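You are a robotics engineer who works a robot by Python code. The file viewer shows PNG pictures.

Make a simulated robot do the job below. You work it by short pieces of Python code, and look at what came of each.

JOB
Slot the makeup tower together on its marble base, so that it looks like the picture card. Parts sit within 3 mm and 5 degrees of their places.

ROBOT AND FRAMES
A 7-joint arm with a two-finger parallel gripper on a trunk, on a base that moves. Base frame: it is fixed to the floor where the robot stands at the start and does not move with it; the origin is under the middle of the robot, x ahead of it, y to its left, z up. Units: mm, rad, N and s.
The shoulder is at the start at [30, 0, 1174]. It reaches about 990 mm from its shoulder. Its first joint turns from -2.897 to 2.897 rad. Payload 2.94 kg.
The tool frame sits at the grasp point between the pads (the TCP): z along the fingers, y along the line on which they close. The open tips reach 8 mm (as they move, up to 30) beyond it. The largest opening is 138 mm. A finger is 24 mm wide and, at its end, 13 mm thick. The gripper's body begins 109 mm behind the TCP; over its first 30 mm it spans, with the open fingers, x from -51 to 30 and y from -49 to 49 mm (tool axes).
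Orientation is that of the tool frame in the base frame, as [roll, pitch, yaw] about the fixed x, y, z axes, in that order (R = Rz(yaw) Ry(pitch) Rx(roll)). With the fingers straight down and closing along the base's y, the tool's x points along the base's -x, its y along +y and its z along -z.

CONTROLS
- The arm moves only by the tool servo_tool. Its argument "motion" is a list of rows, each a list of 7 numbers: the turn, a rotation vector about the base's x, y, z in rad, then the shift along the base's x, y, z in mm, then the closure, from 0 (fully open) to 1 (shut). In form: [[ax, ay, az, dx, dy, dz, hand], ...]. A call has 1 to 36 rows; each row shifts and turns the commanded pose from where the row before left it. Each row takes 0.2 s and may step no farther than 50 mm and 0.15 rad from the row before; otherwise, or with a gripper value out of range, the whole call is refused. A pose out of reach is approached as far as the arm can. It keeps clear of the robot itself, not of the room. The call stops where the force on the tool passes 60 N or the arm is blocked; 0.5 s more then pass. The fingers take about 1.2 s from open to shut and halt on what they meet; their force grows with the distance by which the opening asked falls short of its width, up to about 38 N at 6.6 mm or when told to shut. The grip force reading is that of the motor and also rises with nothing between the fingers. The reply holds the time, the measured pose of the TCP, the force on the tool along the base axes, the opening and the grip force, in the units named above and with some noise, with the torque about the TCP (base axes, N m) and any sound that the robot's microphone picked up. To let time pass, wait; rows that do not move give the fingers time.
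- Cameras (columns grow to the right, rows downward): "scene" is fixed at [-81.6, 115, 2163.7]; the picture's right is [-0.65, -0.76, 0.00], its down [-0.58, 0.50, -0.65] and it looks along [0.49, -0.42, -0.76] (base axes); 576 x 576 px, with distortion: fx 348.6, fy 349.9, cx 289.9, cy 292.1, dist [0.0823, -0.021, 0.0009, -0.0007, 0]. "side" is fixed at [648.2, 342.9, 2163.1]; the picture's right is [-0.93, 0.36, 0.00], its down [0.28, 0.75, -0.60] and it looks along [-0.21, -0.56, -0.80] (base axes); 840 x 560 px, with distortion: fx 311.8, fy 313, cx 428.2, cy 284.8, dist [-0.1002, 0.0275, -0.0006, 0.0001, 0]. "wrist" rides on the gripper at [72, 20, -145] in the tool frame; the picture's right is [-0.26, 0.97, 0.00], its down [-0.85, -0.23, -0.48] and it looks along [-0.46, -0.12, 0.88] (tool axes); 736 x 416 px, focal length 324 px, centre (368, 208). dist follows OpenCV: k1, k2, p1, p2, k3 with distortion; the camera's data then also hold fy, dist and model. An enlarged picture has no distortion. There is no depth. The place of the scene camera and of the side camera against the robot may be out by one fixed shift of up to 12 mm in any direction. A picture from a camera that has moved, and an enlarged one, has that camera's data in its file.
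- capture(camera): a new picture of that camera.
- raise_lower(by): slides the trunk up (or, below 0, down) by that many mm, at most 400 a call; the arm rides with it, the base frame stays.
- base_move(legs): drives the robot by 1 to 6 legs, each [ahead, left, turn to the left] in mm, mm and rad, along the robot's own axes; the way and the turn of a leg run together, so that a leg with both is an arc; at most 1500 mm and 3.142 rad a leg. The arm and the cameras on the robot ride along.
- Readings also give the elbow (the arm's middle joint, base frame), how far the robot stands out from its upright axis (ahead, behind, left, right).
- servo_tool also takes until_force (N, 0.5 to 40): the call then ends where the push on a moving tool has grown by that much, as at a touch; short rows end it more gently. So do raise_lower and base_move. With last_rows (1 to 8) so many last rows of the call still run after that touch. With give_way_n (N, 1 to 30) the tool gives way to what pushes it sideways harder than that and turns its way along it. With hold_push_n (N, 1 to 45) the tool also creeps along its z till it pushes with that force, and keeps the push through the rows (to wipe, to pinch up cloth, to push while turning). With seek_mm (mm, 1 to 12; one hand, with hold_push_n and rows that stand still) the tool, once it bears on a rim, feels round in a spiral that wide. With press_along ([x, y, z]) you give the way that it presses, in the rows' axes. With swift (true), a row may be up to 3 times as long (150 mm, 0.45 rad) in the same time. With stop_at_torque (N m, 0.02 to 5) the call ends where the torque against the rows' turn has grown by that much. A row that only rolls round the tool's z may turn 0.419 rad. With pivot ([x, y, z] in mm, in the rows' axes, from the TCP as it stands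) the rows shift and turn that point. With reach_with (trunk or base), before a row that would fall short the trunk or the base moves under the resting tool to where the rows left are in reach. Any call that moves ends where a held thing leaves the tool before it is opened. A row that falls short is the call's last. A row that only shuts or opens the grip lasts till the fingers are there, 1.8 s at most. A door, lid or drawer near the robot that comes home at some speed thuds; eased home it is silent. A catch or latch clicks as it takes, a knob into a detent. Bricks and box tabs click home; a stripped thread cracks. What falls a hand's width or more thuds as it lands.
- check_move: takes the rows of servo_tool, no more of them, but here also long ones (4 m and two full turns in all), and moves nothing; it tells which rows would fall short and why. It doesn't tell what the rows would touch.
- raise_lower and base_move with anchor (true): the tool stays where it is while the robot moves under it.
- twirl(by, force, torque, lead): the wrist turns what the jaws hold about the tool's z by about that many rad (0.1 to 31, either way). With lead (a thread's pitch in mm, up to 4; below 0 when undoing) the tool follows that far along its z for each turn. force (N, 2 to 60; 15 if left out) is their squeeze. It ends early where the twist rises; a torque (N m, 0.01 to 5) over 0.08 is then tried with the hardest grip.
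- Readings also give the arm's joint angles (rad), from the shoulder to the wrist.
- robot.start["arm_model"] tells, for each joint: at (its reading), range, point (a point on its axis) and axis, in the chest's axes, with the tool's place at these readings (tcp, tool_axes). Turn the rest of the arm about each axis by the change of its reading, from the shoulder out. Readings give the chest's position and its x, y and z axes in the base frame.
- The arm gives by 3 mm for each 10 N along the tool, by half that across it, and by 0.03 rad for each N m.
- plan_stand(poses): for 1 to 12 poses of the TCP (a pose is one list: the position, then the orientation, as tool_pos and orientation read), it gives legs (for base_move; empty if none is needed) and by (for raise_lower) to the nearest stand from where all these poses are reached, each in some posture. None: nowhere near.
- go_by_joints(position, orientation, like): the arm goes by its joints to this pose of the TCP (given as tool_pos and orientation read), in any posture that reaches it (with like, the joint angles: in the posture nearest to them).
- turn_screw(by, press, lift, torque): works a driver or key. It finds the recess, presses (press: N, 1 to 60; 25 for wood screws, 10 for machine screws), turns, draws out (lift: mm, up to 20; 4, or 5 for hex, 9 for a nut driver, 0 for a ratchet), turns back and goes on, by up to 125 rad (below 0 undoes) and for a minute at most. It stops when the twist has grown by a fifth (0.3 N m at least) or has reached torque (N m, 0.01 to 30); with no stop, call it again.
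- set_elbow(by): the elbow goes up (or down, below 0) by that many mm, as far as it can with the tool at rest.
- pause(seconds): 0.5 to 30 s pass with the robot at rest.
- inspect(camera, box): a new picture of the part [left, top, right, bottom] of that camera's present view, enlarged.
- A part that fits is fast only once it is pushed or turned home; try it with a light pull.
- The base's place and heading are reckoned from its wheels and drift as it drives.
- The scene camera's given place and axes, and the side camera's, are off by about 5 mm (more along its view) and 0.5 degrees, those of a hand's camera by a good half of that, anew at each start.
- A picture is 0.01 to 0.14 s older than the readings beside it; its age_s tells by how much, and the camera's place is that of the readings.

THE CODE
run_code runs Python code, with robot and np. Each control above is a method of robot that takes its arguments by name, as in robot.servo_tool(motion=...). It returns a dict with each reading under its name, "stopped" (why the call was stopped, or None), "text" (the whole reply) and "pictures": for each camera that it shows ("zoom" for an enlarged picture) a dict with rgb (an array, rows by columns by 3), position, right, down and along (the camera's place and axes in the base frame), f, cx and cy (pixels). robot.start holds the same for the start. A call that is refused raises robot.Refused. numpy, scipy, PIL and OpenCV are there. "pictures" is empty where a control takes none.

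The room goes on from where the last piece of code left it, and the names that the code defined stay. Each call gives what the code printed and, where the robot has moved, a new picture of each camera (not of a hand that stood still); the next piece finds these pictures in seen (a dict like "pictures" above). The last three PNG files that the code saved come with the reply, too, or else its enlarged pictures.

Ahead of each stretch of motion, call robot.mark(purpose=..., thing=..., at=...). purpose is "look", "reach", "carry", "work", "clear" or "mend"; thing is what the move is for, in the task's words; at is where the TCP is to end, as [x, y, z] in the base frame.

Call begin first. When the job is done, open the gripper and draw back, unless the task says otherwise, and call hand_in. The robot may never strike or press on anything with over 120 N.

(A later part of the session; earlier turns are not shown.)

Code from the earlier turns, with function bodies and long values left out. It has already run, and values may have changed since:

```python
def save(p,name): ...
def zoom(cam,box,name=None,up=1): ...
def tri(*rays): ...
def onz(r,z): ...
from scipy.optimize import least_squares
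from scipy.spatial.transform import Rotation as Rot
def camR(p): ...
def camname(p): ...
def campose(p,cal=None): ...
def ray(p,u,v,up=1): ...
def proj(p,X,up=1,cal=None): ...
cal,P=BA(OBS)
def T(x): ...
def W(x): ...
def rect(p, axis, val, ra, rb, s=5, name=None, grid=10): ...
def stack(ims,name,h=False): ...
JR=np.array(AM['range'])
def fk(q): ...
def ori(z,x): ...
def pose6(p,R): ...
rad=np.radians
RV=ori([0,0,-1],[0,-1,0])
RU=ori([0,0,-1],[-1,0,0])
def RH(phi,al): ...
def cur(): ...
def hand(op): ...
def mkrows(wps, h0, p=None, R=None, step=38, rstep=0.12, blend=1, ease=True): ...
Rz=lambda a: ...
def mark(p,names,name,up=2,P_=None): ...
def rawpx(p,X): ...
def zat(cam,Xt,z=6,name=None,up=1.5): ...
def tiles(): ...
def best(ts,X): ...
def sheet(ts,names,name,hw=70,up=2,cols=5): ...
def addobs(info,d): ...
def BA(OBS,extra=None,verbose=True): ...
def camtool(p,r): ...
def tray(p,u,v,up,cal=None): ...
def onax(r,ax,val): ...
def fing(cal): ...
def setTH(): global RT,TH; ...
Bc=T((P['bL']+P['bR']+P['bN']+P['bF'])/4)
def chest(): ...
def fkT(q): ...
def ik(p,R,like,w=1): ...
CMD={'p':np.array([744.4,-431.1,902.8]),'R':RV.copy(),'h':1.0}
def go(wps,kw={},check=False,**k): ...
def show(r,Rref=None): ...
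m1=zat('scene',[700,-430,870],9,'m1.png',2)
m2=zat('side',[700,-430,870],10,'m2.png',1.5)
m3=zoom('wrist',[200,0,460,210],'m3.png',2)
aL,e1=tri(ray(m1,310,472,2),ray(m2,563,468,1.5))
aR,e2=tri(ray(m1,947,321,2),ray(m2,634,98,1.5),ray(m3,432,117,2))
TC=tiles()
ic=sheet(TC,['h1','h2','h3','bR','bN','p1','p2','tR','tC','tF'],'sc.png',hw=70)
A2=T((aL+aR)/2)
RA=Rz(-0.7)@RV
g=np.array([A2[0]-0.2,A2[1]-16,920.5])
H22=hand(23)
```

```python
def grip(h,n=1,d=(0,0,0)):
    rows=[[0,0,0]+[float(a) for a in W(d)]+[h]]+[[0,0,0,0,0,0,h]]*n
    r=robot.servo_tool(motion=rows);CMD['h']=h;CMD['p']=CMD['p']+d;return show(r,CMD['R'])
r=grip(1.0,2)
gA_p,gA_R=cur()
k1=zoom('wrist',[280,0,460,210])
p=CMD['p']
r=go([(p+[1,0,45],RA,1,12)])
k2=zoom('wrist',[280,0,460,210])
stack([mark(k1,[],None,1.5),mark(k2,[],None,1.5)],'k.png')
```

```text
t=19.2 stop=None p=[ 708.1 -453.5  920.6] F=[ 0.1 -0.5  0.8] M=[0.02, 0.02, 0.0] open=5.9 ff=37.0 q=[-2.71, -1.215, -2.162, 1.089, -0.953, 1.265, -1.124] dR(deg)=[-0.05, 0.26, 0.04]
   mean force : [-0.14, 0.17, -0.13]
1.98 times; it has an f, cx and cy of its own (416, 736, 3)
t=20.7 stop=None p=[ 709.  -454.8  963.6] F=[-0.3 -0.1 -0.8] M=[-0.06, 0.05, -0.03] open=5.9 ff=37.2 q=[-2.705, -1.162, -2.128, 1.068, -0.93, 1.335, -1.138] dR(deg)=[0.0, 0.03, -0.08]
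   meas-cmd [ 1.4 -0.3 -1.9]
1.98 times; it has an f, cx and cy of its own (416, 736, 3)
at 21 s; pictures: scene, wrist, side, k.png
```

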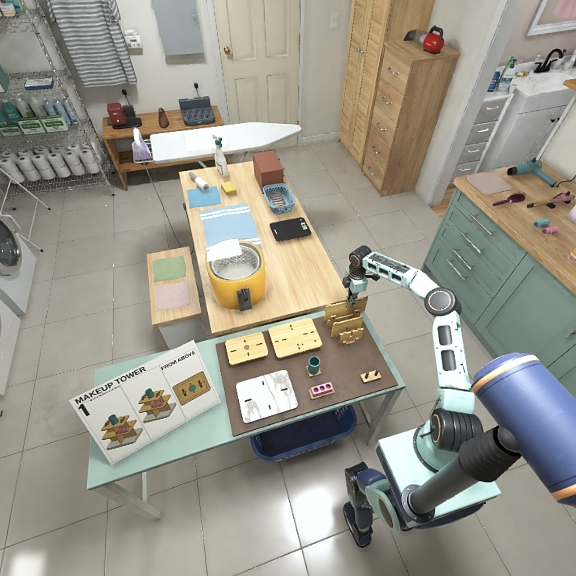

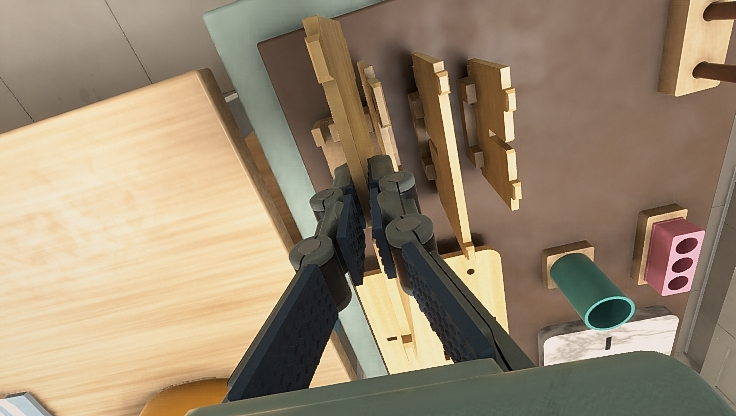

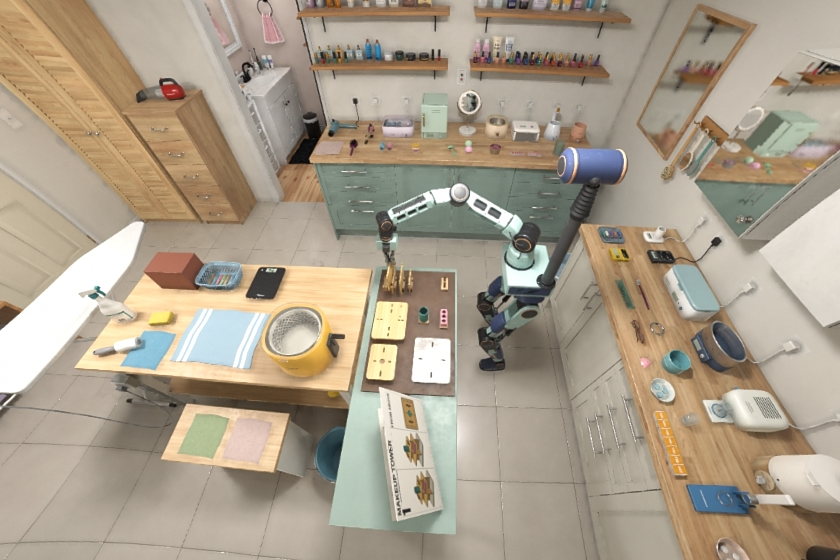

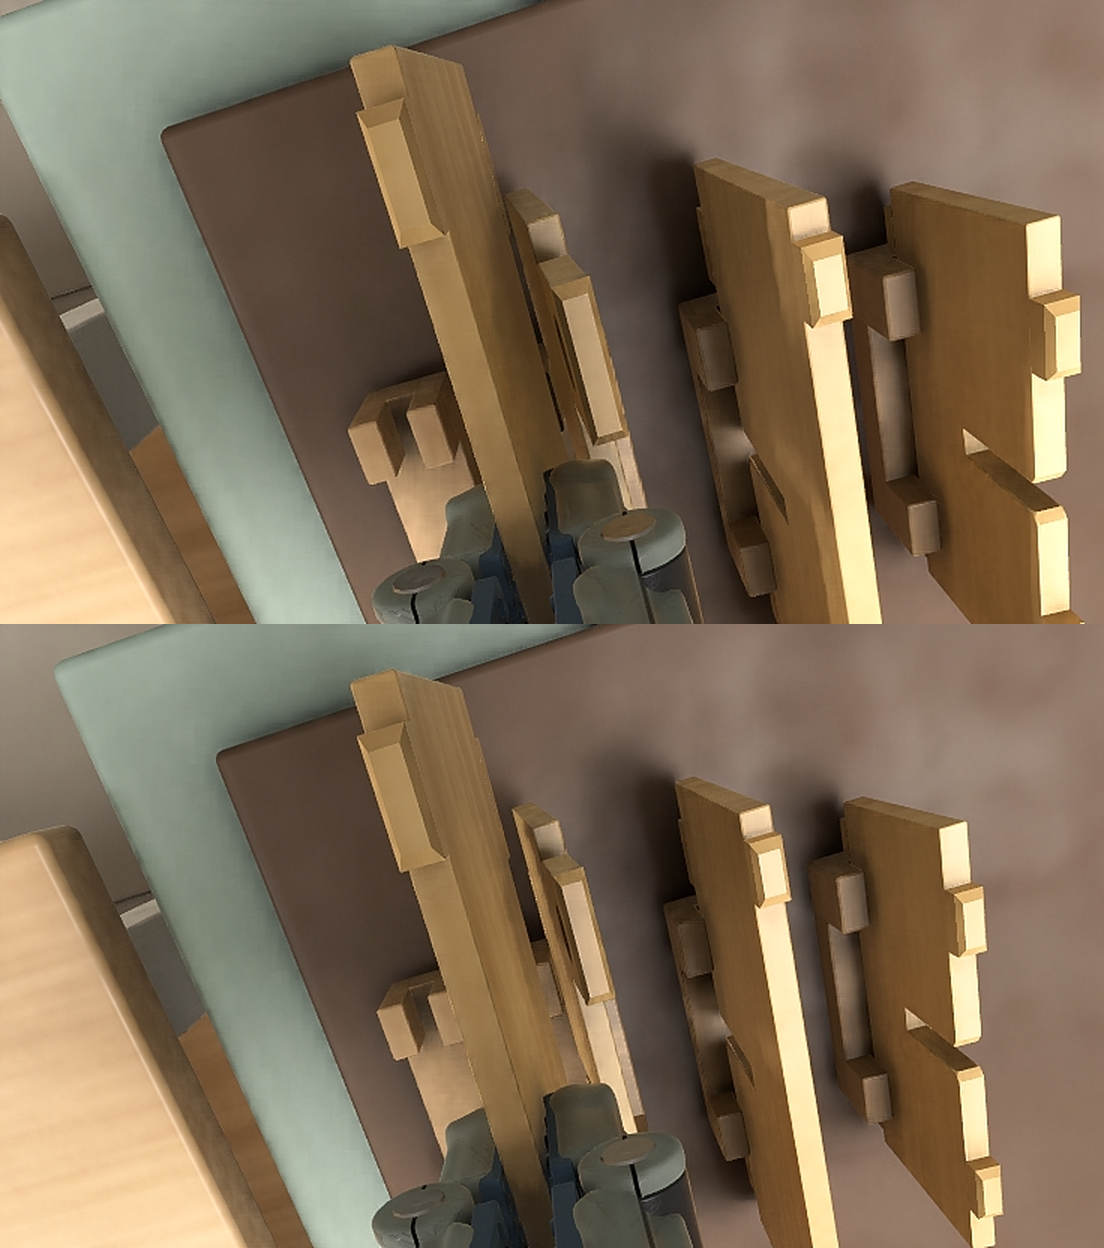

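```python
robot.mark(purpose='carry',thing='long lower panel',at=list(W([Bc[0],Bc[1]-15,903])))
p=CMD['p']
r=go([(p+[0,0,80],RA,1,25),(p+[-45,0,115],RV,1),([445,-400,1130],RV,1)],check=True,step=30)
k3=zoom('wrist',[280,0,460,210])
stack([mark(k2,[],None,1.5),mark(k3,[],None,1.5)],'k.png')
q1=np.array(r['joint angles']);via=cur()[0];tg=np.array([475,-21.5,980.]);q2,e=ik(tg,RV,np.array([-.8,.9,0,1.3,0,1,-1.]))
ps=np.array([fkT(q1+(q2-q1)*f)[0] for f in np.linspace(0,1,21)]);d=(tg-via);f=np.clip((ps-via)@d/(d@d),0,1);print(np.linalg.norm(ps-via-f[:,None]*d,axis=1).max(),q2.round(2).tolist())
```

```text
t=23.9 stop=None p=[ 445.7 -400.1 1129.7] F=[ 1.6  0.1 -1.2] M=[-0.02, -0.03, 0.0] open=5.9 ff=36.8 q=[-1.986, -0.492, -1.524, 1.984, -0.524, 1.232, -0.922] dR(deg)=[0.06, 0.15, -0.26]
   meas-cmd [ 0.7 -0.1 -0.3]
1.98 times; it has an f, cx and cy of its own (416, 736, 3)
179.80721912379443 [-0.85, 0.77, -0.05, 1.35, 0.04, 1.02, -0.79]
at 24 s; pictures: scene, wrist, side, k.png
```

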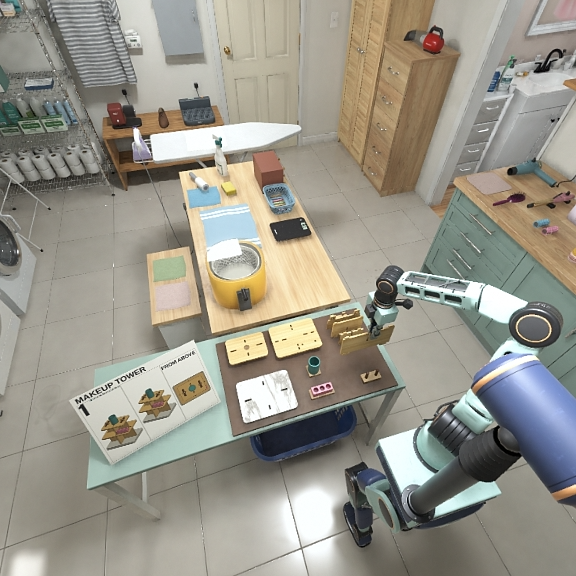

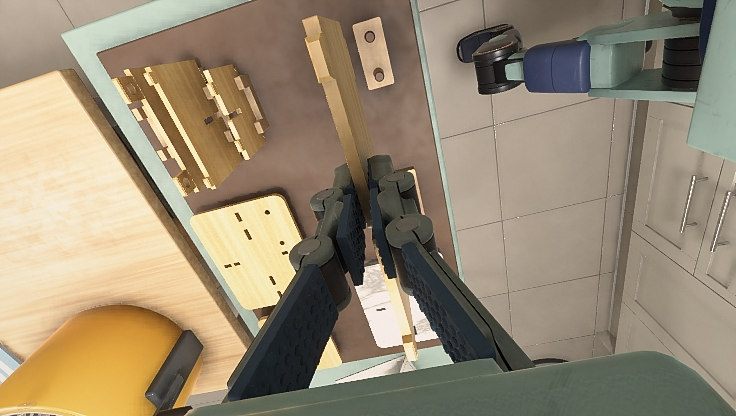

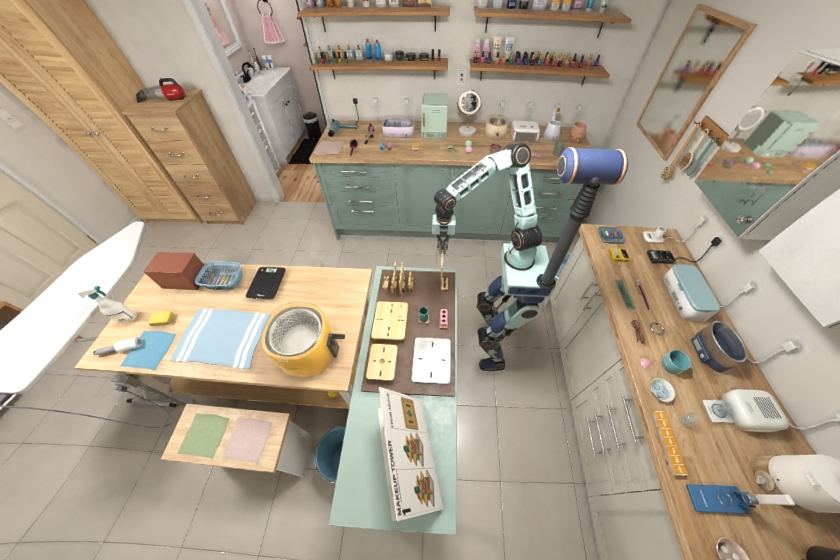

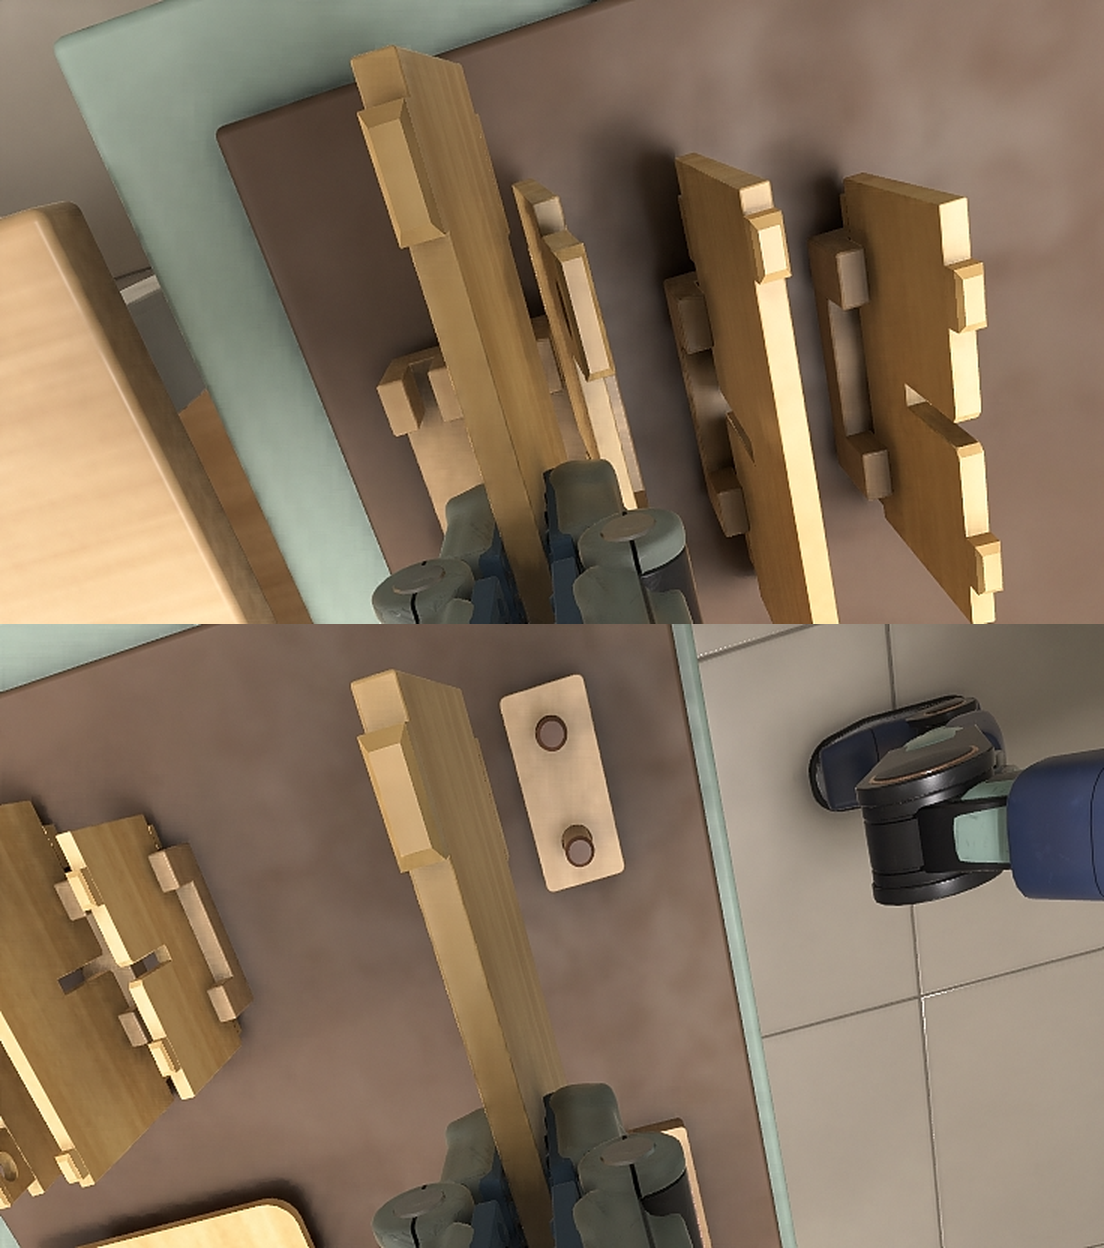

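```python
tg=np.array([475,-21.5,972.]);ps=pose6(tg,RV)
r=show(robot.go_by_joints(position=[float(a) for a in ps[:3]],orientation=[float(a) for a in ps[3:]],like=[float(a) for a in q2]),RV)
CMD.update(p=tg.copy(),R=RV);print(r['text'])
k4=zoom('wrist',[280,0,460,210],'k.png',1.5)
n1=zat('side',[475,-6,870],9,'n1.png');n2=zat('scene',[475,-6,870],7,'n2.png',2)
```

```text
Traceback (most recent call last):
  File "code27", line 2, in <module>
    r=show(robot.go_by_joints(position=[float(a) for a in ps[:3]],orientation=[float(a) for a in ps[3:]],like=[float(a) for a in q2]),RV)
           ~~~~~~~~~~~~~~~~~~^^^^^^^^^^^^^^^^^^^^^^^^^^^^^^^^^^^^^^^^^^^^^^^^^^^^^^^^^^^^^^^^^^^^^^^^^^^^^^^^^^^^^^^^^^^^^^^^^^^^^^^^
Refused: it found no way there; nothing moved
at 24 s; pictures: scene, wrist, side
```

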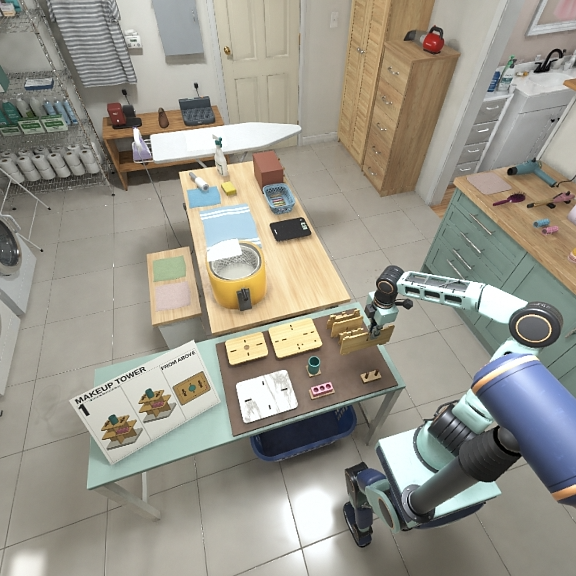

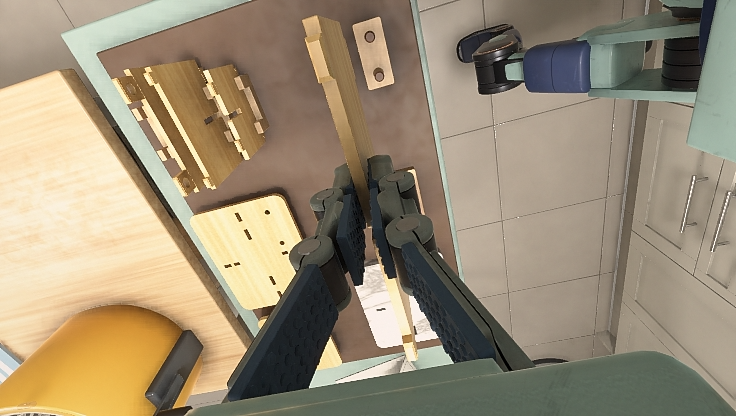

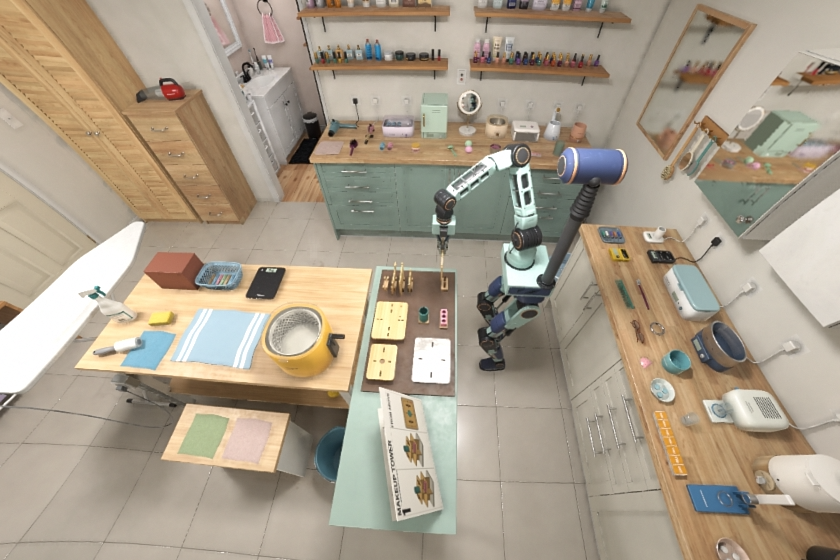

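```python
print(robot.check_move(motion=mkrows([(tg,RV,1)],1,p=CMD['p'],R=CMD['R']))['text'])
print(CMD)
cands=[]
for t_ in [[475,-21.5,1040],[465,-120,1080],[455,-200,1110],[450,-280,1130]]:
    for j3 in [0,-.5,-1.]:
        t_=np.array(t_,float);az=np.arctan2(t_[1]+449,t_[0]-68)
        q,e=ik(t_,RV,np.array([-az-j3*.8,.5,j3,1.6,-j3*.4,1.1,-.9]))
        L=[fkT(q1+(q-q1)*f) for f in np.linspace(0,1,21)];ps=np.array([l[0] for l in L]);d=(t_-via);f=np.clip((ps-via)@d/(d@d),0,1)
        print(t_,q.round(2).tolist(),np.linalg.norm(ps-via-f[:,None]*d,axis=1).max().round(),'elbow mid',L[10][2][3]);cands.append((t_,q))
```

```text
would fall short: row 8, 9, 10, 11, 12 (row 8: joint 1 at its end (1 is at the shoulder); short by 30.0 mm and 0.0 rad; another posture of the arm reaches the last pose; with reach_with the robot looks for a place from which the rows are in reach)
{'p': array([ 445., -400., 1130.]), 'R': array([[ 0., -1.,  0.],
       [-1., -0.,  0.],
       [ 0., -0., -1.]]), 'h': 1}
[ 475.   -21.5 1040. ] [-0.84, 0.7, -0.02, 1.3, 0.02, 1.14, -0.77] 174.0 elbow mid [ 101.3 -392.1 1529.1]
[ 475.   -21.5 1040. ] [-0.95, 0.71, -0.21, 1.3, 0.15, 1.15, -0.86] 170.0 elbow mid [ 100.1 -391.3 1529.1]
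[ 475.   -21.5 1040. ] [-1.07, 0.73, -0.4, 1.3, 0.29, 1.17, -0.94] 165.0 elbow mid [  98.9 -388.  1528.7]
[ 465. -120. 1080.] [-0.71, 0.46, 0.0, 1.59, -0.0, 1.1, -0.88] 132.0 elbow mid [  94.4 -436.8 1534. ]
[ 465. -120. 1080.] [-0.82, 0.46, -0.16, 1.59, 0.08, 1.1, -0.94] 127.0 elbow mid [  95.2 -436.8 1534. ]
[ 465. -120. 1080.] [-0.94, 0.47, -0.32, 1.59, 0.16, 1.1, -1.0] 123.0 elbow mid [  96.2 -435.1 1533.8]
[ 455. -200. 1110.] [-0.57, 0.28, 0.02, 1.76, -0.01, 1.1, -0.99] 107.0 elbow mid [  85.5 -468.3 1534.3]
[ 455. -200. 1110.] [-0.67, 0.28, -0.11, 1.76, 0.03, 1.1, -1.03] 103.0 elbow mid [  87.6 -468.9 1534.2]
[ 455. -200. 1110.] [-0.78, 0.29, -0.24, 1.76, 0.07, 1.1, -1.06] 99.0 elbow mid [  89.9 -468.8 1534. ]
[ 450. -280. 1130.] [-0.4, 0.15, 0.03, 1.87, -0.01, 1.12, -1.15] 92.0 elbow mid [  74.9 -491.1 1532.7]
[ 450. -280. 1130.] [-0.49, 0.15, -0.07, 1.87, 0.01, 1.12, -1.17] 88.0 elbow mid [  77.4 -492.2 1532.6]
[ 450. -280. 1130.] [-0.58, 0.16, -0.16, 1.87, 0.03, 1.12, -1.18] 85.0 elbow mid [  80.  -492.9 1532.4]
at 24 s; pictures: scene, wrist, side
```

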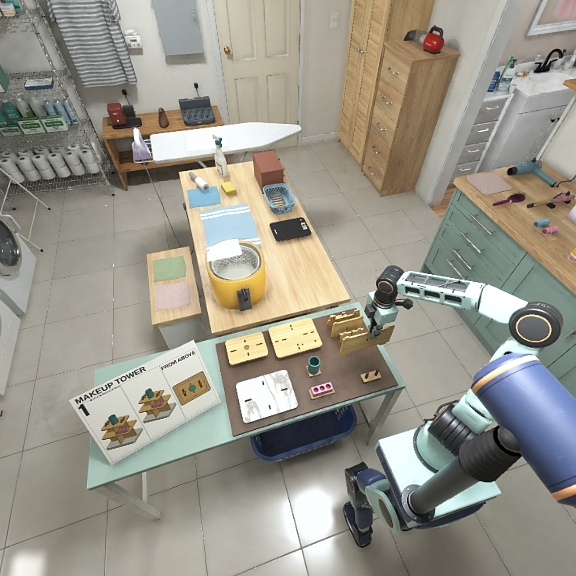

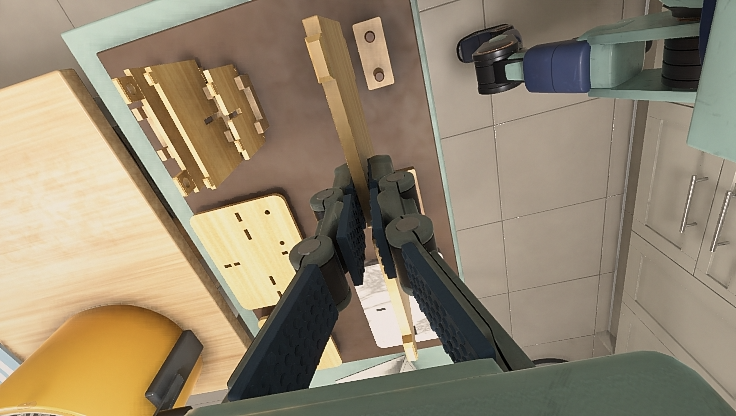

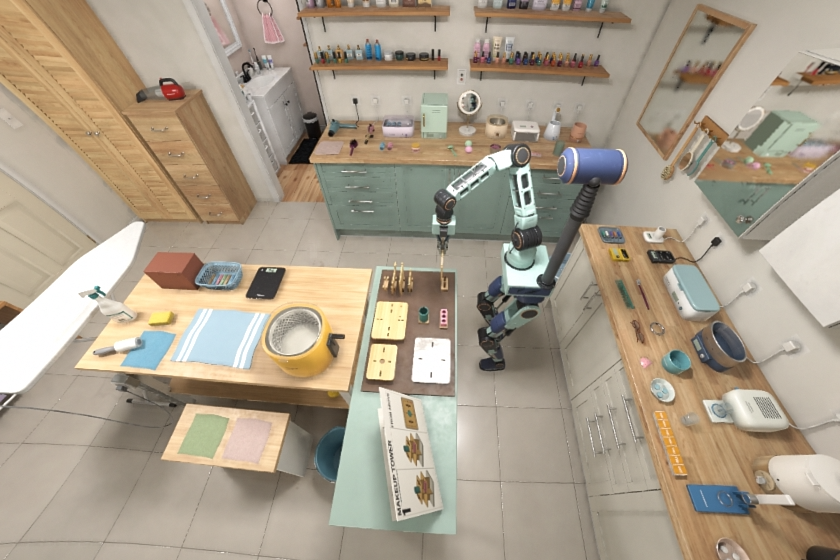

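```python
def gbj(t_,R,q):
    ps=pose6(t_,R)
    r=show(robot.go_by_joints(position=[float(a) for a in ps[:3]],orientation=[float(a) for a in ps[3:]],like=[float(a) for a in q]),R)
    CMD.update(p=np.array(t_,float),R=R);return r
for i in [3,5,6,8,9]:
    try:
        r=gbj(cands[i][0],RV,cands[i][1]);print('ok',i);break
    except robot.Refused as e: print(i,e)
k4=zoom('wrist',[280,0,460,210],'k.png',1.5)
```

```text
3 it found no way there; nothing moved
5 it found no way there; nothing moved
6 it found no way there; nothing moved
8 it found no way there; nothing moved
9 it found no way there; nothing moved
1.98 times; it has an f, cx and cy of its own (416, 736, 3)
at 24 s; pictures: scene, wrist, side, k.png
```

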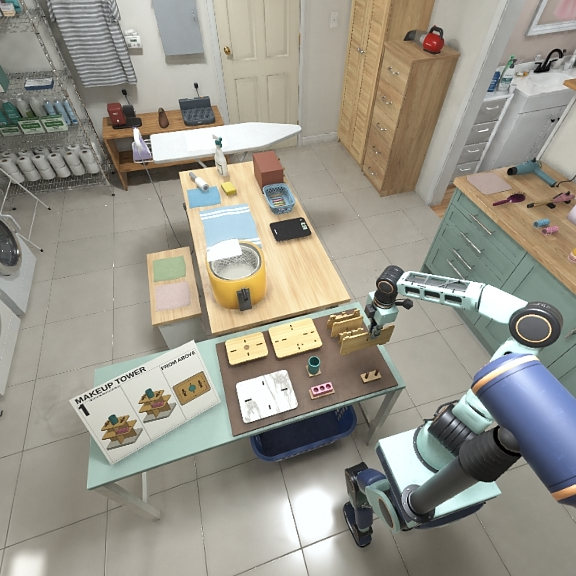

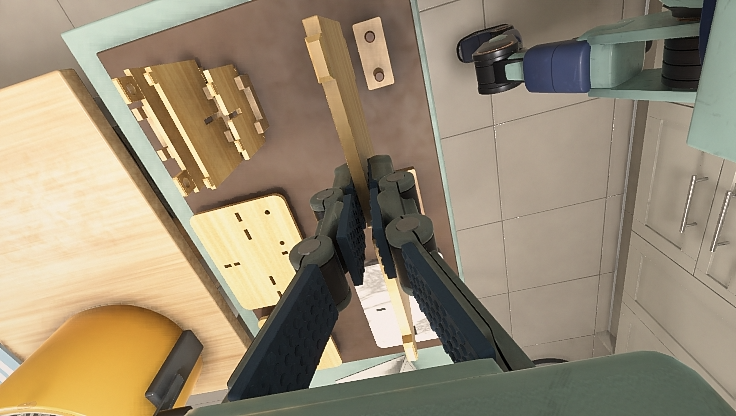

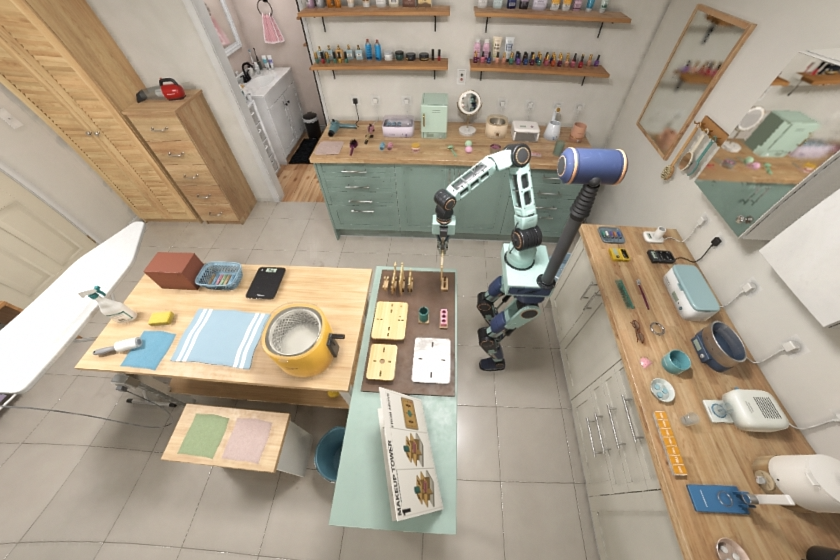

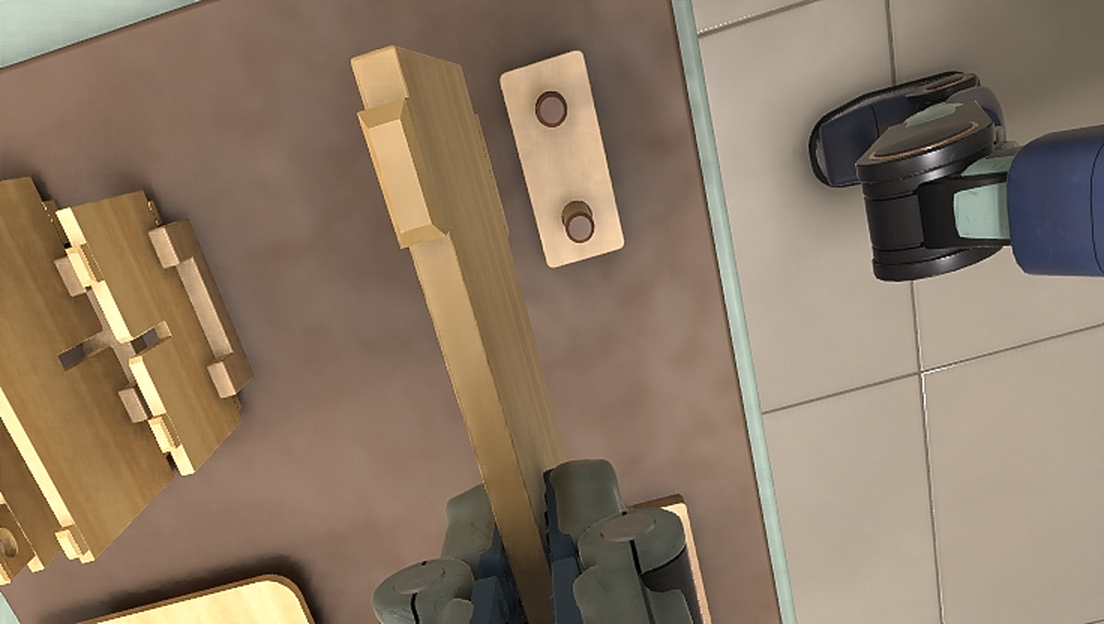

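```python
h1=zoom('side',[420,120,660,290],'h1.png',1.5)
h2=zoom('scene',[360,260,576,530],'h2.png',1.8)
print(T(r['elbow']),chest()[0],fkT(q1)[2])
```

```text
3.10 times; it has an f, cx and cy of its own (564, 840, 3)
2.21 times; it has an f, cx and cy of its own (576, 576, 3)
[ 161.6 -589.5 1489.8] [  37.  -448.6 1173.7] [[  67.  -449.1 1033.7]
 [  67.  -449.1 1173.7]
 [  86.9 -496.1 1268.8]
 [ 164.1 -591.1 1491.7]
 [ 266.8 -535.6 1482.3]
 [ 446.3 -401.  1402.8]
 [ 446.2 -401.  1332.9]]
at 24 s; pictures: h1.png, h2.png
```

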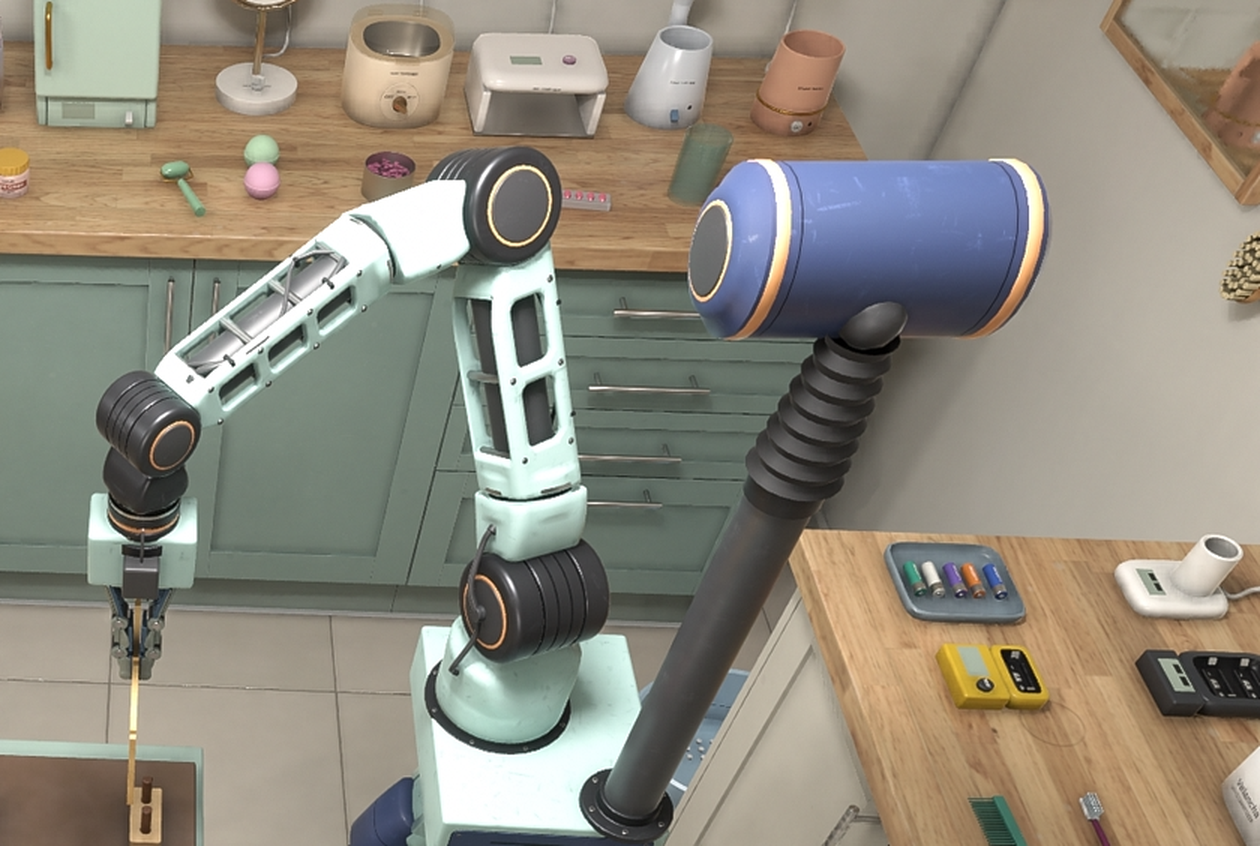

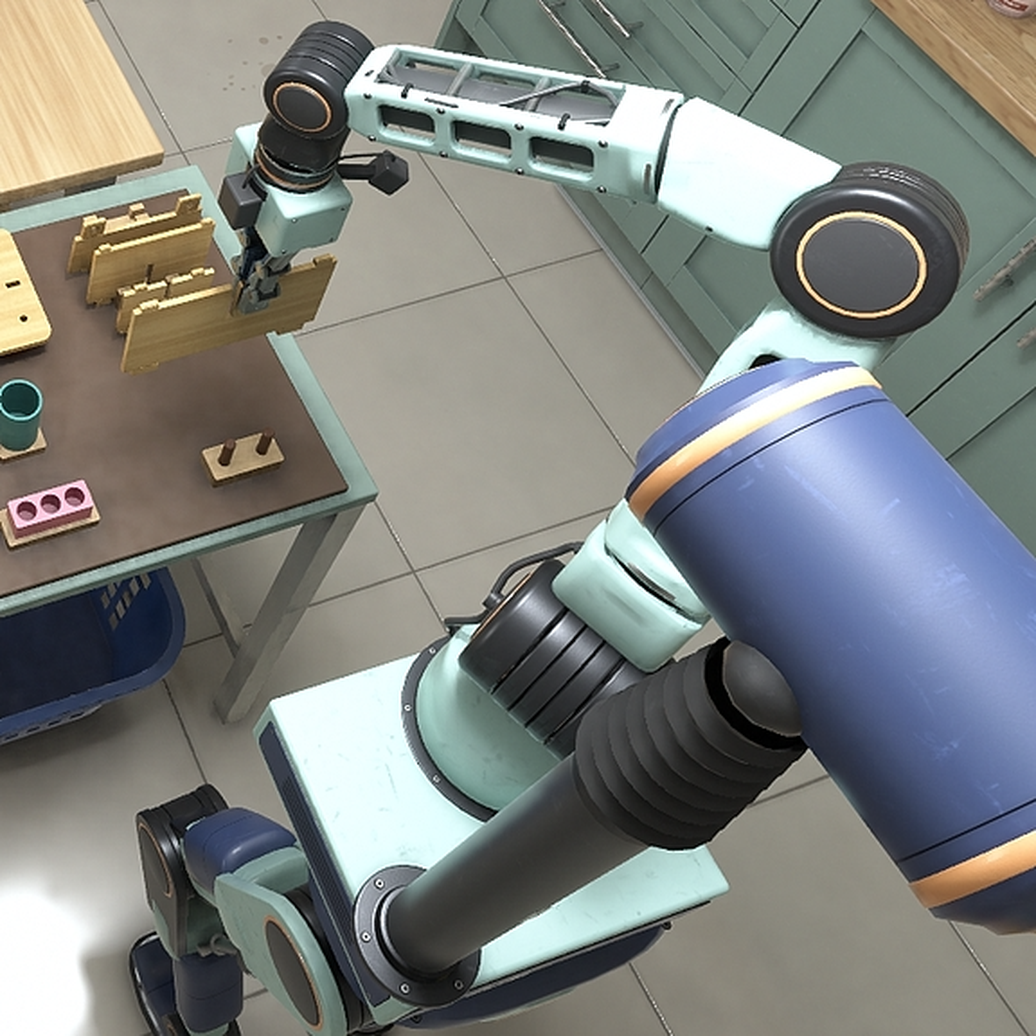

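```python
c,Rc=chest()
def rf(x): return (T(x)-c)@Rc
print('mast foot',rf(tri(ray(h1,626,805,1.5),ray(h2,415,938,1.8))[0]),'neck ball',rf(tri(ray(h1,873,325,1.5),ray(h2,770,685,1.8))[0]))
print('front ring',rf(tri(ray(h1,745,248,1.5),ray(h2,762,452,1.8))[0]),'rear ring',rf(tri(ray(h1,990,248,1.5),ray(h2,1040,835,1.8))[0]))
def chk(wps,**k):
    rows=mkrows(wps,CMD['h'],p=CMD['p'],R=CMD['R'],**k);t=robot.check_move(motion=rows)['text'];print(len(rows),t);return t
for vias in [[[400,-400,1150]],[[330,-400,1180]],[[330,-300,1200]],[[300,-250,1150]],[[400,-400,1300]],[[250,-150,1100]]]:
    print(vias,end=' ');chk([(v,RV,1) for v in vias]+[(tg,RV,1)])
for tilt in [0,10,20]:
    a=rad(tilt);wp=c+Rc@np.array([30+708*np.sin(a),0,708*np.cos(a)]);Rq=ori([1,0,0],[0,-1,0])
    print(tilt,robot.plan_stand(poses=[[float(x) for x in pose6(wp+[272,0,0],Rq)]])['text'])
```

```text
mast foot [ -80.8  132.  -141.5] neck ball [-80.8 136.1 404.3]
front ring [  3.1  88.5 428.5] rear ring [-157.2   94.3  436.2]
[[400, -400, 1150]] 14 would fall short: row 10, 11, 12, 13, 14 (row 10: joint 1 at its end (1 is at the shoulder); short by 34.0 mm and 0.0 rad; another posture of the arm reaches the last pose; with reach_with the robot looks for a place from which the rows are in reach)
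[[330, -400, 1180]] 17 would fall short: row 12, 13, 14, 15, 16, 17 (row 12: joint 1 at its end (1 is at the shoulder); short by 5.0 mm and 0.0 rad; another posture of the arm reaches the last pose; with reach_with the robot looks for a place from which the rows are in reach)
[[330, -300, 1200]] 16 would fall short: row 11, 12, 13, 14, 15, 16 (row 11: joint 1 at its end (1 is at the shoulder); short by 21.0 mm and 0.0 rad; another posture of the arm reaches the last pose; with reach_with the robot looks for a place from which the rows are in reach)
[[300, -250, 1150]] 16 would fall short: row 11, 12, 13, 14, 15, 16 (row 11: joint 1 at its end (1 is at the shoulder); short by 31.0 mm and 0.0 rad; another posture of the arm reaches the last pose; with reach_with the robot looks for a place from which the rows are in reach)
[[400, -400, 1300]] 19 would fall short: row 14, 15, 16, 17, 18, 19 (row 14: joint 1 at its end (1 is at the shoulder); short by 20.0 mm and 0.0 rad; another posture of the arm reaches the last pose; with reach_with the robot looks for a place from which the rows are in reach)
[[250, -150, 1100]] 17 would fall short: row 10, 11, 12, 13, 14, 15, 16, 17 (row 10: joint 1 at its end (1 is at the shoulder); short by 22.0 mm and 0.0 rad; another posture of the arm reaches the last pose; with reach_with the robot looks for a place from which the rows are in reach)
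0 legs: None
by: None
10 legs: None
by: None
20 legs: None
by: None
at 24 s; pictures: scene, wrist, side
```

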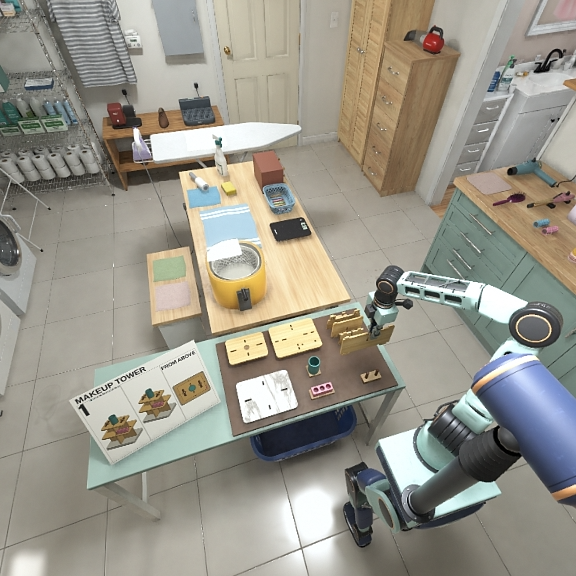

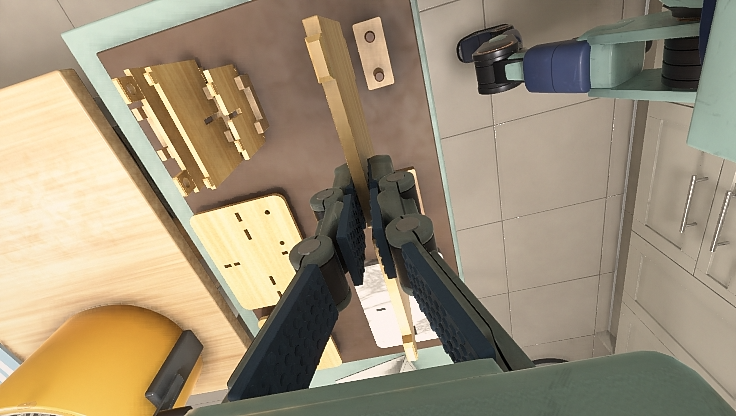

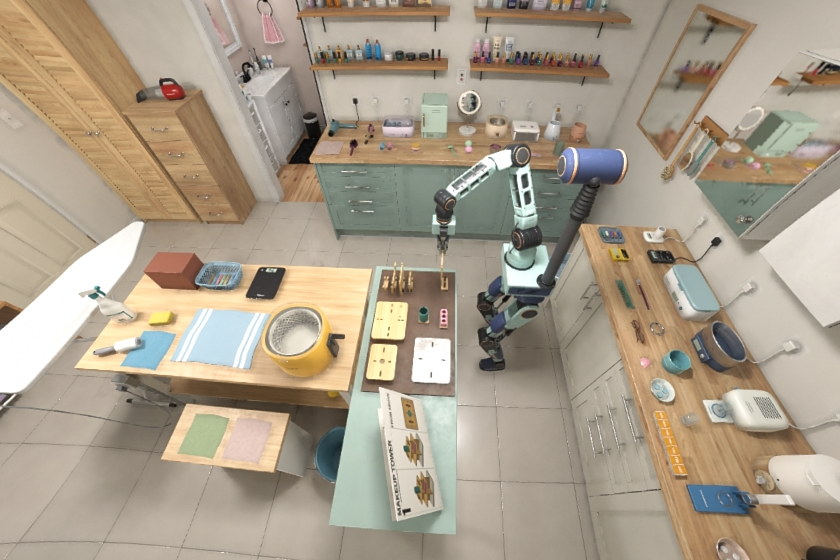

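```python
def margins(c,hd,p,R,seed):
    Rc=Rz(hd);mid=JR.mean(1);half=(JR[:,1]-JR[:,0])/2
    def f(q):
        a,b,_,_=fk(q);m=half-np.abs(q-mid)
        return np.concatenate([c+Rc@a-p,300*Rot.from_matrix(Rc@b@R.T).as_rotvec(),2*np.exp(-m*4)])
    s=least_squares(f,seed,bounds=(JR[:,0],np.where(np.arange(7)==1,-.05,JR[:,1])),max_nfev=60);q=s.x
    return q,np.linalg.norm(s.fun[:6]),(half-np.abs(q-mid)).min(),fk(q)[2]
PO={'Cp':([654,-452,905],RV),'Bp':([692,-452,880],RV),'Apl':([475,-22,903],RV),'Cpl':([453,-6,903],RU),'Chov':([453,-6,1030],RU),
'Mp':([626,-273,835],RH(21,13)),'Mpre':([570,-294,850],RH(21,13)),'Mup':([600,-273,970],RH(21,0)),'Mpl':([411,-83,915],RH(21,0)),'Mout':([355,-105,915],RH(21,0)),'Bpl':([475,-28,1090],RV),
'Tp':([699,24,835],RV),'hold':([426,-226,850],RV)}
for hd,uc,vc,dz in [(85,70,-470,0),(85,70,-470,-100)]:
    print(hd,uc,vc,dz)
    for k,(p_,R_) in PO.items():
        q,e,m,pts=margins(np.array([uc,vc,1174+dz]),hd,np.array(p_,float),R_,np.array([-1.4,-1,-2.1,1.4,-.8,1,-1.]))
        print('  ',k,q.round(2).tolist(),'err',round(e,1),'margin',round(m,2),'wrist',pts[5],'elbow',pts[3])
```

```text
85 70 -470 0
   Cp [-1.07, -1.13, -2.16, 1.43, -0.99, 1.12, -1.01] err 0.0 margin 0.34 wrist [  68.8 -580.2    2.9] elbow [-105.  -305.8  137.8]
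   Bp [-1.17, -1.21, -2.22, 1.23, -0.96, 1.14, -1.09] err 0.0 margin 0.25 wrist [  72.1 -618.1  -22.1] elbow [ -79.5 -327.8  106.2]
   Apl [-1.89, -1.13, -2.16, 1.43, -0.99, 1.12, -0.18] err 0.0 margin 0.34 wrist [ 481.6 -364.4    0.9] elbow [ 162.5 -307.1  137.4]
   Cpl [-1.93, -1.12, -2.16, 1.45, -0.99, 1.11, 1.45] err 0.0 margin 0.34 wrist [ 495.6 -341.1    0.9] elbow [ 174.5 -301.   138.8]
   Chov [-1.89, -0.97, -2.02, 1.38, -0.87, 1.32, 1.38] err 0.0 margin 0.5 wrist [ 495.6 -341.1  127.9] elbow [ 155.3 -279.5  192.2]
   Mp [-1.23, -1.47, -2.57, 2.08, -0.45, -1.34, -2.27] err 2.8 margin 0.0 wrist [ 128.8 -299.5 -274.2] elbow [ -74.2 -346.1    9.2]
   Mpre [-1.11, -1.47, -2.57, 2.27, -0.51, -1.42, -2.37] err 7.3 margin 0.0 wrist [ 103.5 -247.8 -253.6] elbow [-114.9 -331.2    9.2]
   Mup [-1.11, -1.35, -2.45, 2.31, -0.55, -1.53, -2.37] err 0.0 margin 0.11 wrist [ 123.2 -266.4 -203.9] elbow [-108.6 -329.8   52.9]
   Mpl [-2.22, -1.31, -2.57, 2.25, -2.74, 2.01, 1.2] err 39.6 margin 0.0 wrist [ 312.5  -77.2 -221.7] elbow [ 259.2 -271.6   66.6]
   Mout [-2.44, -1.21, -2.57, 2.35, -2.38, 2.01, 1.4] err 63.2 margin 0.0 wrist [ 305.7  -14.  -191.9] elbow [ 307.1 -209.4  100.6]
   Bpl [-1.84, -0.9, -1.99, 1.3, -0.8, 1.43, -0.29] err 0.0 margin 0.57 wrist [ 475.6 -365.   187.9] elbow [ 137.8 -270.7  214.1]
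   Tp [-2.17, -1.47, -2.57, 0.45, -0.61, 1.17, -0.8] err 56.5 margin 0.0 wrist [ 497.3 -527.5  -58.8] elbow [ 250.1 -286.7    9.2]
   hold [-1.38, -1.04, -2.13, 2.09, -1.28, 0.87, -0.02] err 0.0 margin 0.43 wrist [ 274.1 -333.4  -52.1] elbow [  -0.7 -319.2  167.1]
85 70 -470 -100
   Cp [-1.03, -1.0, -2.05, 1.38, -0.89, 1.29, -1.05] err 0.0 margin 0.46 wrist [  68.8 -580.2  102.9] elbow [-103.4 -283.5  180.4]
   Bp [-1.14, -1.09, -2.11, 1.2, -0.91, 1.31, -1.12] err 0.0 margin 0.37 wrist [  72.1 -618.1   77.9] elbow [ -81.5 -309.9  149.4]
   Apl [-1.86, -1.0, -2.05, 1.39, -0.9, 1.28, -0.23] err 0.0 margin 0.46 wrist [ 481.6 -364.4  100.9] elbow [ 146.9 -290.8  180.2]
   Cpl [-1.9, -0.99, -2.05, 1.41, -0.89, 1.27, 1.39] err 0.0 margin 0.47 wrist [ 495.6 -341.1  100.9] elbow [ 158.3 -284.4  182.8]
   Chov [-1.92, -0.85, -2.0, 1.22, -0.76, 1.5, 1.3] err 0.0 margin 0.5 wrist [ 495.6 -341.1  227.9] elbow [ 155.3 -252.4  226.6]
   Mp [-1.1, -1.28, -2.38, 2.27, -0.32, -1.26, -2.37] err 0.0 margin 0.19 wrist [ 128.5 -298.6 -177.8] elbow [-109.2 -324.    80.2]
   Mpre [-1.0, -1.27, -2.39, 2.46, -0.37, -1.36, -2.43] err 0.0 margin 0.11 wrist [ 102.7 -244.6 -162.8] elbow [-139.7 -308.    84. ]
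   Mup [-1.0, -1.1, -2.23, 2.46, -0.35, -1.42, -2.37] err 0.0 margin 0.1 wrist [ 123.2 -266.4 -104. ] elbow [-125.4 -293.4  143.3]
   Mpl [-2.3, -1.03, -2.57, 2.42, -2.54, 2.01, 1.3] err 9.9 margin 0.0 wrist [ 299.8  -63.8 -147.9] elbow [ 259.9 -228.6  160.2]
   Mout [-2.5, -0.96, -2.57, 2.52, -2.26, 2.01, 1.46] err 26.8 margin 0.0 wrist [ 281.4   -8.5 -127.6] elbow [ 289.5 -172.5  183.4]
   Bpl [-1.93, -0.78, -2.04, 1.08, -0.68, 1.62, -0.4] err 0.0 margin 0.39 wrist [ 475.6 -365.   287.9] elbow [ 150.5 -238.1  244. ]
   Tp [-2.22, -1.47, -2.29, 0.19, -0.86, 1.44, -0.86] err 49.6 margin 0.0 wrist [ 502.6 -533.5   29.8] elbow [ 269.4 -270.6   15.4]
   hold [-1.27, -0.84, -1.94, 2.09, -1.0, 0.97, -0.19] err 0.0 margin 0.48 wrist [ 274.1 -333.4   47.9] elbow [ -20.3 -273.7  230.9]
at 24 s; pictures: none, as the robot has not moved
```

```python
sd=np.array([-1.4,-1,-2.1,1.4,-.8,1,-1.])
def ev(c,hd,phi):
    d=np.array([np.cos(rad(phi)),np.sin(rad(phi)),0]);gp=np.array([614,-250,835.]);pl=gp+[-214.7,189.7,80]
    out=[]
    for k,p_,R_,s_ in [('B',[692,-452,880],RV,sd),('Mp',gp,RH(phi,16),[-1.1,-1.3,-2.4,2.2,-.3,-1.3,-2.3]),('Mpre',gp-55*RH(phi,16)[:,2],RH(phi,16),[-1.1,-1.3,-2.4,2.2,-.3,-1.3,-2.3]),('Mpl',pl,RH(phi,0),[-2.2,-1.1,-2.4,2.3,.5,-1.9,-1.9]),('Mout',pl-45*d,RH(phi,0),[-2.2,-1.1,-2.4,2.3,.5,-1.9,-1.9]),('Bpl',[475,-28,1090],RV,sd)]:
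        q,e,m,pts=margins(c,hd,np.array(p_,float),R_,np.array(s_));out.append(f"{k} {e:.0f}/{m:.2f}"+(str(q.round(1).tolist()) if k in['Mout'] else ''))
    print(c,hd,phi,' | '.join(out))
for phi in [35,45]:
  for uc in [30,70]:
    for vc in [-480,-550]:
        for dz in [-40,-100]:
            ev(np.array([uc,vc,1174.+dz]),80,phi)
```

```text
[  30. -480. 1134.] 80 35 B 0/0.23 | Mp 0/0.10 | Mpre 0/0.12 | Mpl 0/0.06 | Mout 8/0.00[-1.9, -1.5, -2.5, 2.4, -0.3, -2.0, -2.4] | Bpl 0/0.44
[  30. -480. 1074.] 80 35 B 0/0.30 | Mp 0/0.22 | Mpre 0/0.25 | Mpl 0/0.12 | Mout 6/0.00[-2.2, -1.1, -2.6, 2.5, 0.1, -2.0, -2.0] | Bpl 0/0.31
[  30. -550. 1134.] 80 35 B 0/0.23 | Mp 0/0.10 | Mpre 0/0.13 | Mpl 0/0.10 | Mout 0/0.02[-2.2, -1.4, -2.5, 2.2, -0.0, -2.0, -2.2] | Bpl 0/0.30
[  30. -550. 1074.] 80 35 B 0/0.29 | Mp 0/0.22 | Mpre 0/0.25 | Mpl 0/0.19 | Mout 0/0.06[-2.2, -1.2, -2.4, 2.3, 0.1, -2.0, -2.2] | Bpl 5/0.09
[  70. -480. 1134.] 80 35 B 0/0.31 | Mp 0/0.09 | Mpre 0/0.11 | Mpl 6/0.00 | Mout 40/0.00[-2.2, -1.3, -2.6, 2.5, 0.0, -2.0, -2.1] | Bpl 0/0.49
[  70. -480. 1074.] 80 35 B 0/0.38 | Mp 0/0.22 | Mpre 0/0.16 | Mpl 0/0.00 | Mout 23/0.00[-2.3, -1.0, -2.6, 2.6, 0.3, -2.0, -1.9] | Bpl 0/0.37
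[  70. -550. 1134.] 80 35 B 0/0.30 | Mp 0/0.10 | Mpre 0/0.11 | Mpl 0/0.05 | Mout 13/0.00[-2.4, -1.3, -2.6, 2.3, 0.3, -2.0, -2.0] | Bpl 0/0.38
[  70. -550. 1074.] 80 35 B 0/0.37 | Mp 0/0.22 | Mpre 0/0.20 | Mpl 0/0.09 | Mout 0/0.00[-2.4, -1.1, -2.5, 2.4, 0.4, -2.0, -2.0] | Bpl 0/0.23
[  30. -480. 1134.] 80 45 B 0/0.23 | Mp 0/0.10 | Mpre 0/0.13 | Mpl 0/0.07 | Mout 0/0.02[-1.8, -1.4, -2.5, 2.4, -0.6, -1.8, -2.4] | Bpl 0/0.44
[  30. -480. 1074.] 80 45 B 0/0.30 | Mp 0/0.21 | Mpre 0/0.25 | Mpl 0/0.12 | Mout 0/0.01[-1.7, -1.3, -2.4, 2.6, -0.5, -1.8, -2.5] | Bpl 0/0.31
[  30. -550. 1134.] 80 45 B 0/0.23 | Mp 0/0.10 | Mpre 0/0.13 | Mpl 0/0.10 | Mout 0/0.07[-2.0, -1.4, -2.5, 2.3, -0.3, -1.8, -2.4] | Bpl 0/0.30
[  30. -550. 1074.] 80 45 B 0/0.29 | Mp 0/0.21 | Mpre 0/0.25 | Mpl 0/0.23 | Mout 0/0.15[-1.9, -1.3, -2.3, 2.4, -0.2, -1.8, -2.4] | Bpl 5/0.09
[  70. -480. 1134.] 80 45 B 0/0.31 | Mp 0/0.10 | Mpre 0/0.12 | Mpl 0/0.04 | Mout 2/0.00[-1.9, -1.5, -2.6, 2.5, -0.5, -2.0, -2.4] | Bpl 0/0.49
[  70. -480. 1074.] 80 45 B 0/0.38 | Mp 0/0.22 | Mpre 0/0.25 | Mpl 0/0.06 | Mout 14/0.00[-1.8, -1.4, -2.4, 2.6, -0.5, -1.9, -2.5] | Bpl 0/0.37
[  70. -550. 1134.] 80 45 B 0/0.30 | Mp 0/0.10 | Mpre 0/0.12 | Mpl 0/0.08 | Mout 0/0.04[-2.1, -1.4, -2.5, 2.3, -0.3, -1.9, -2.4] | Bpl 0/0.38
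[  70. -550. 1074.] 80 45 B 0/0.37 | Mp 0/0.22 | Mpre 0/0.25 | Mpl 0/0.22 | Mout 0/0.10[-2.0, -1.3, -2.3, 2.5, -0.2, -1.9, -2.4] | Bpl 0/0.23
at 24 s; pictures: none, as the robot has not moved
```

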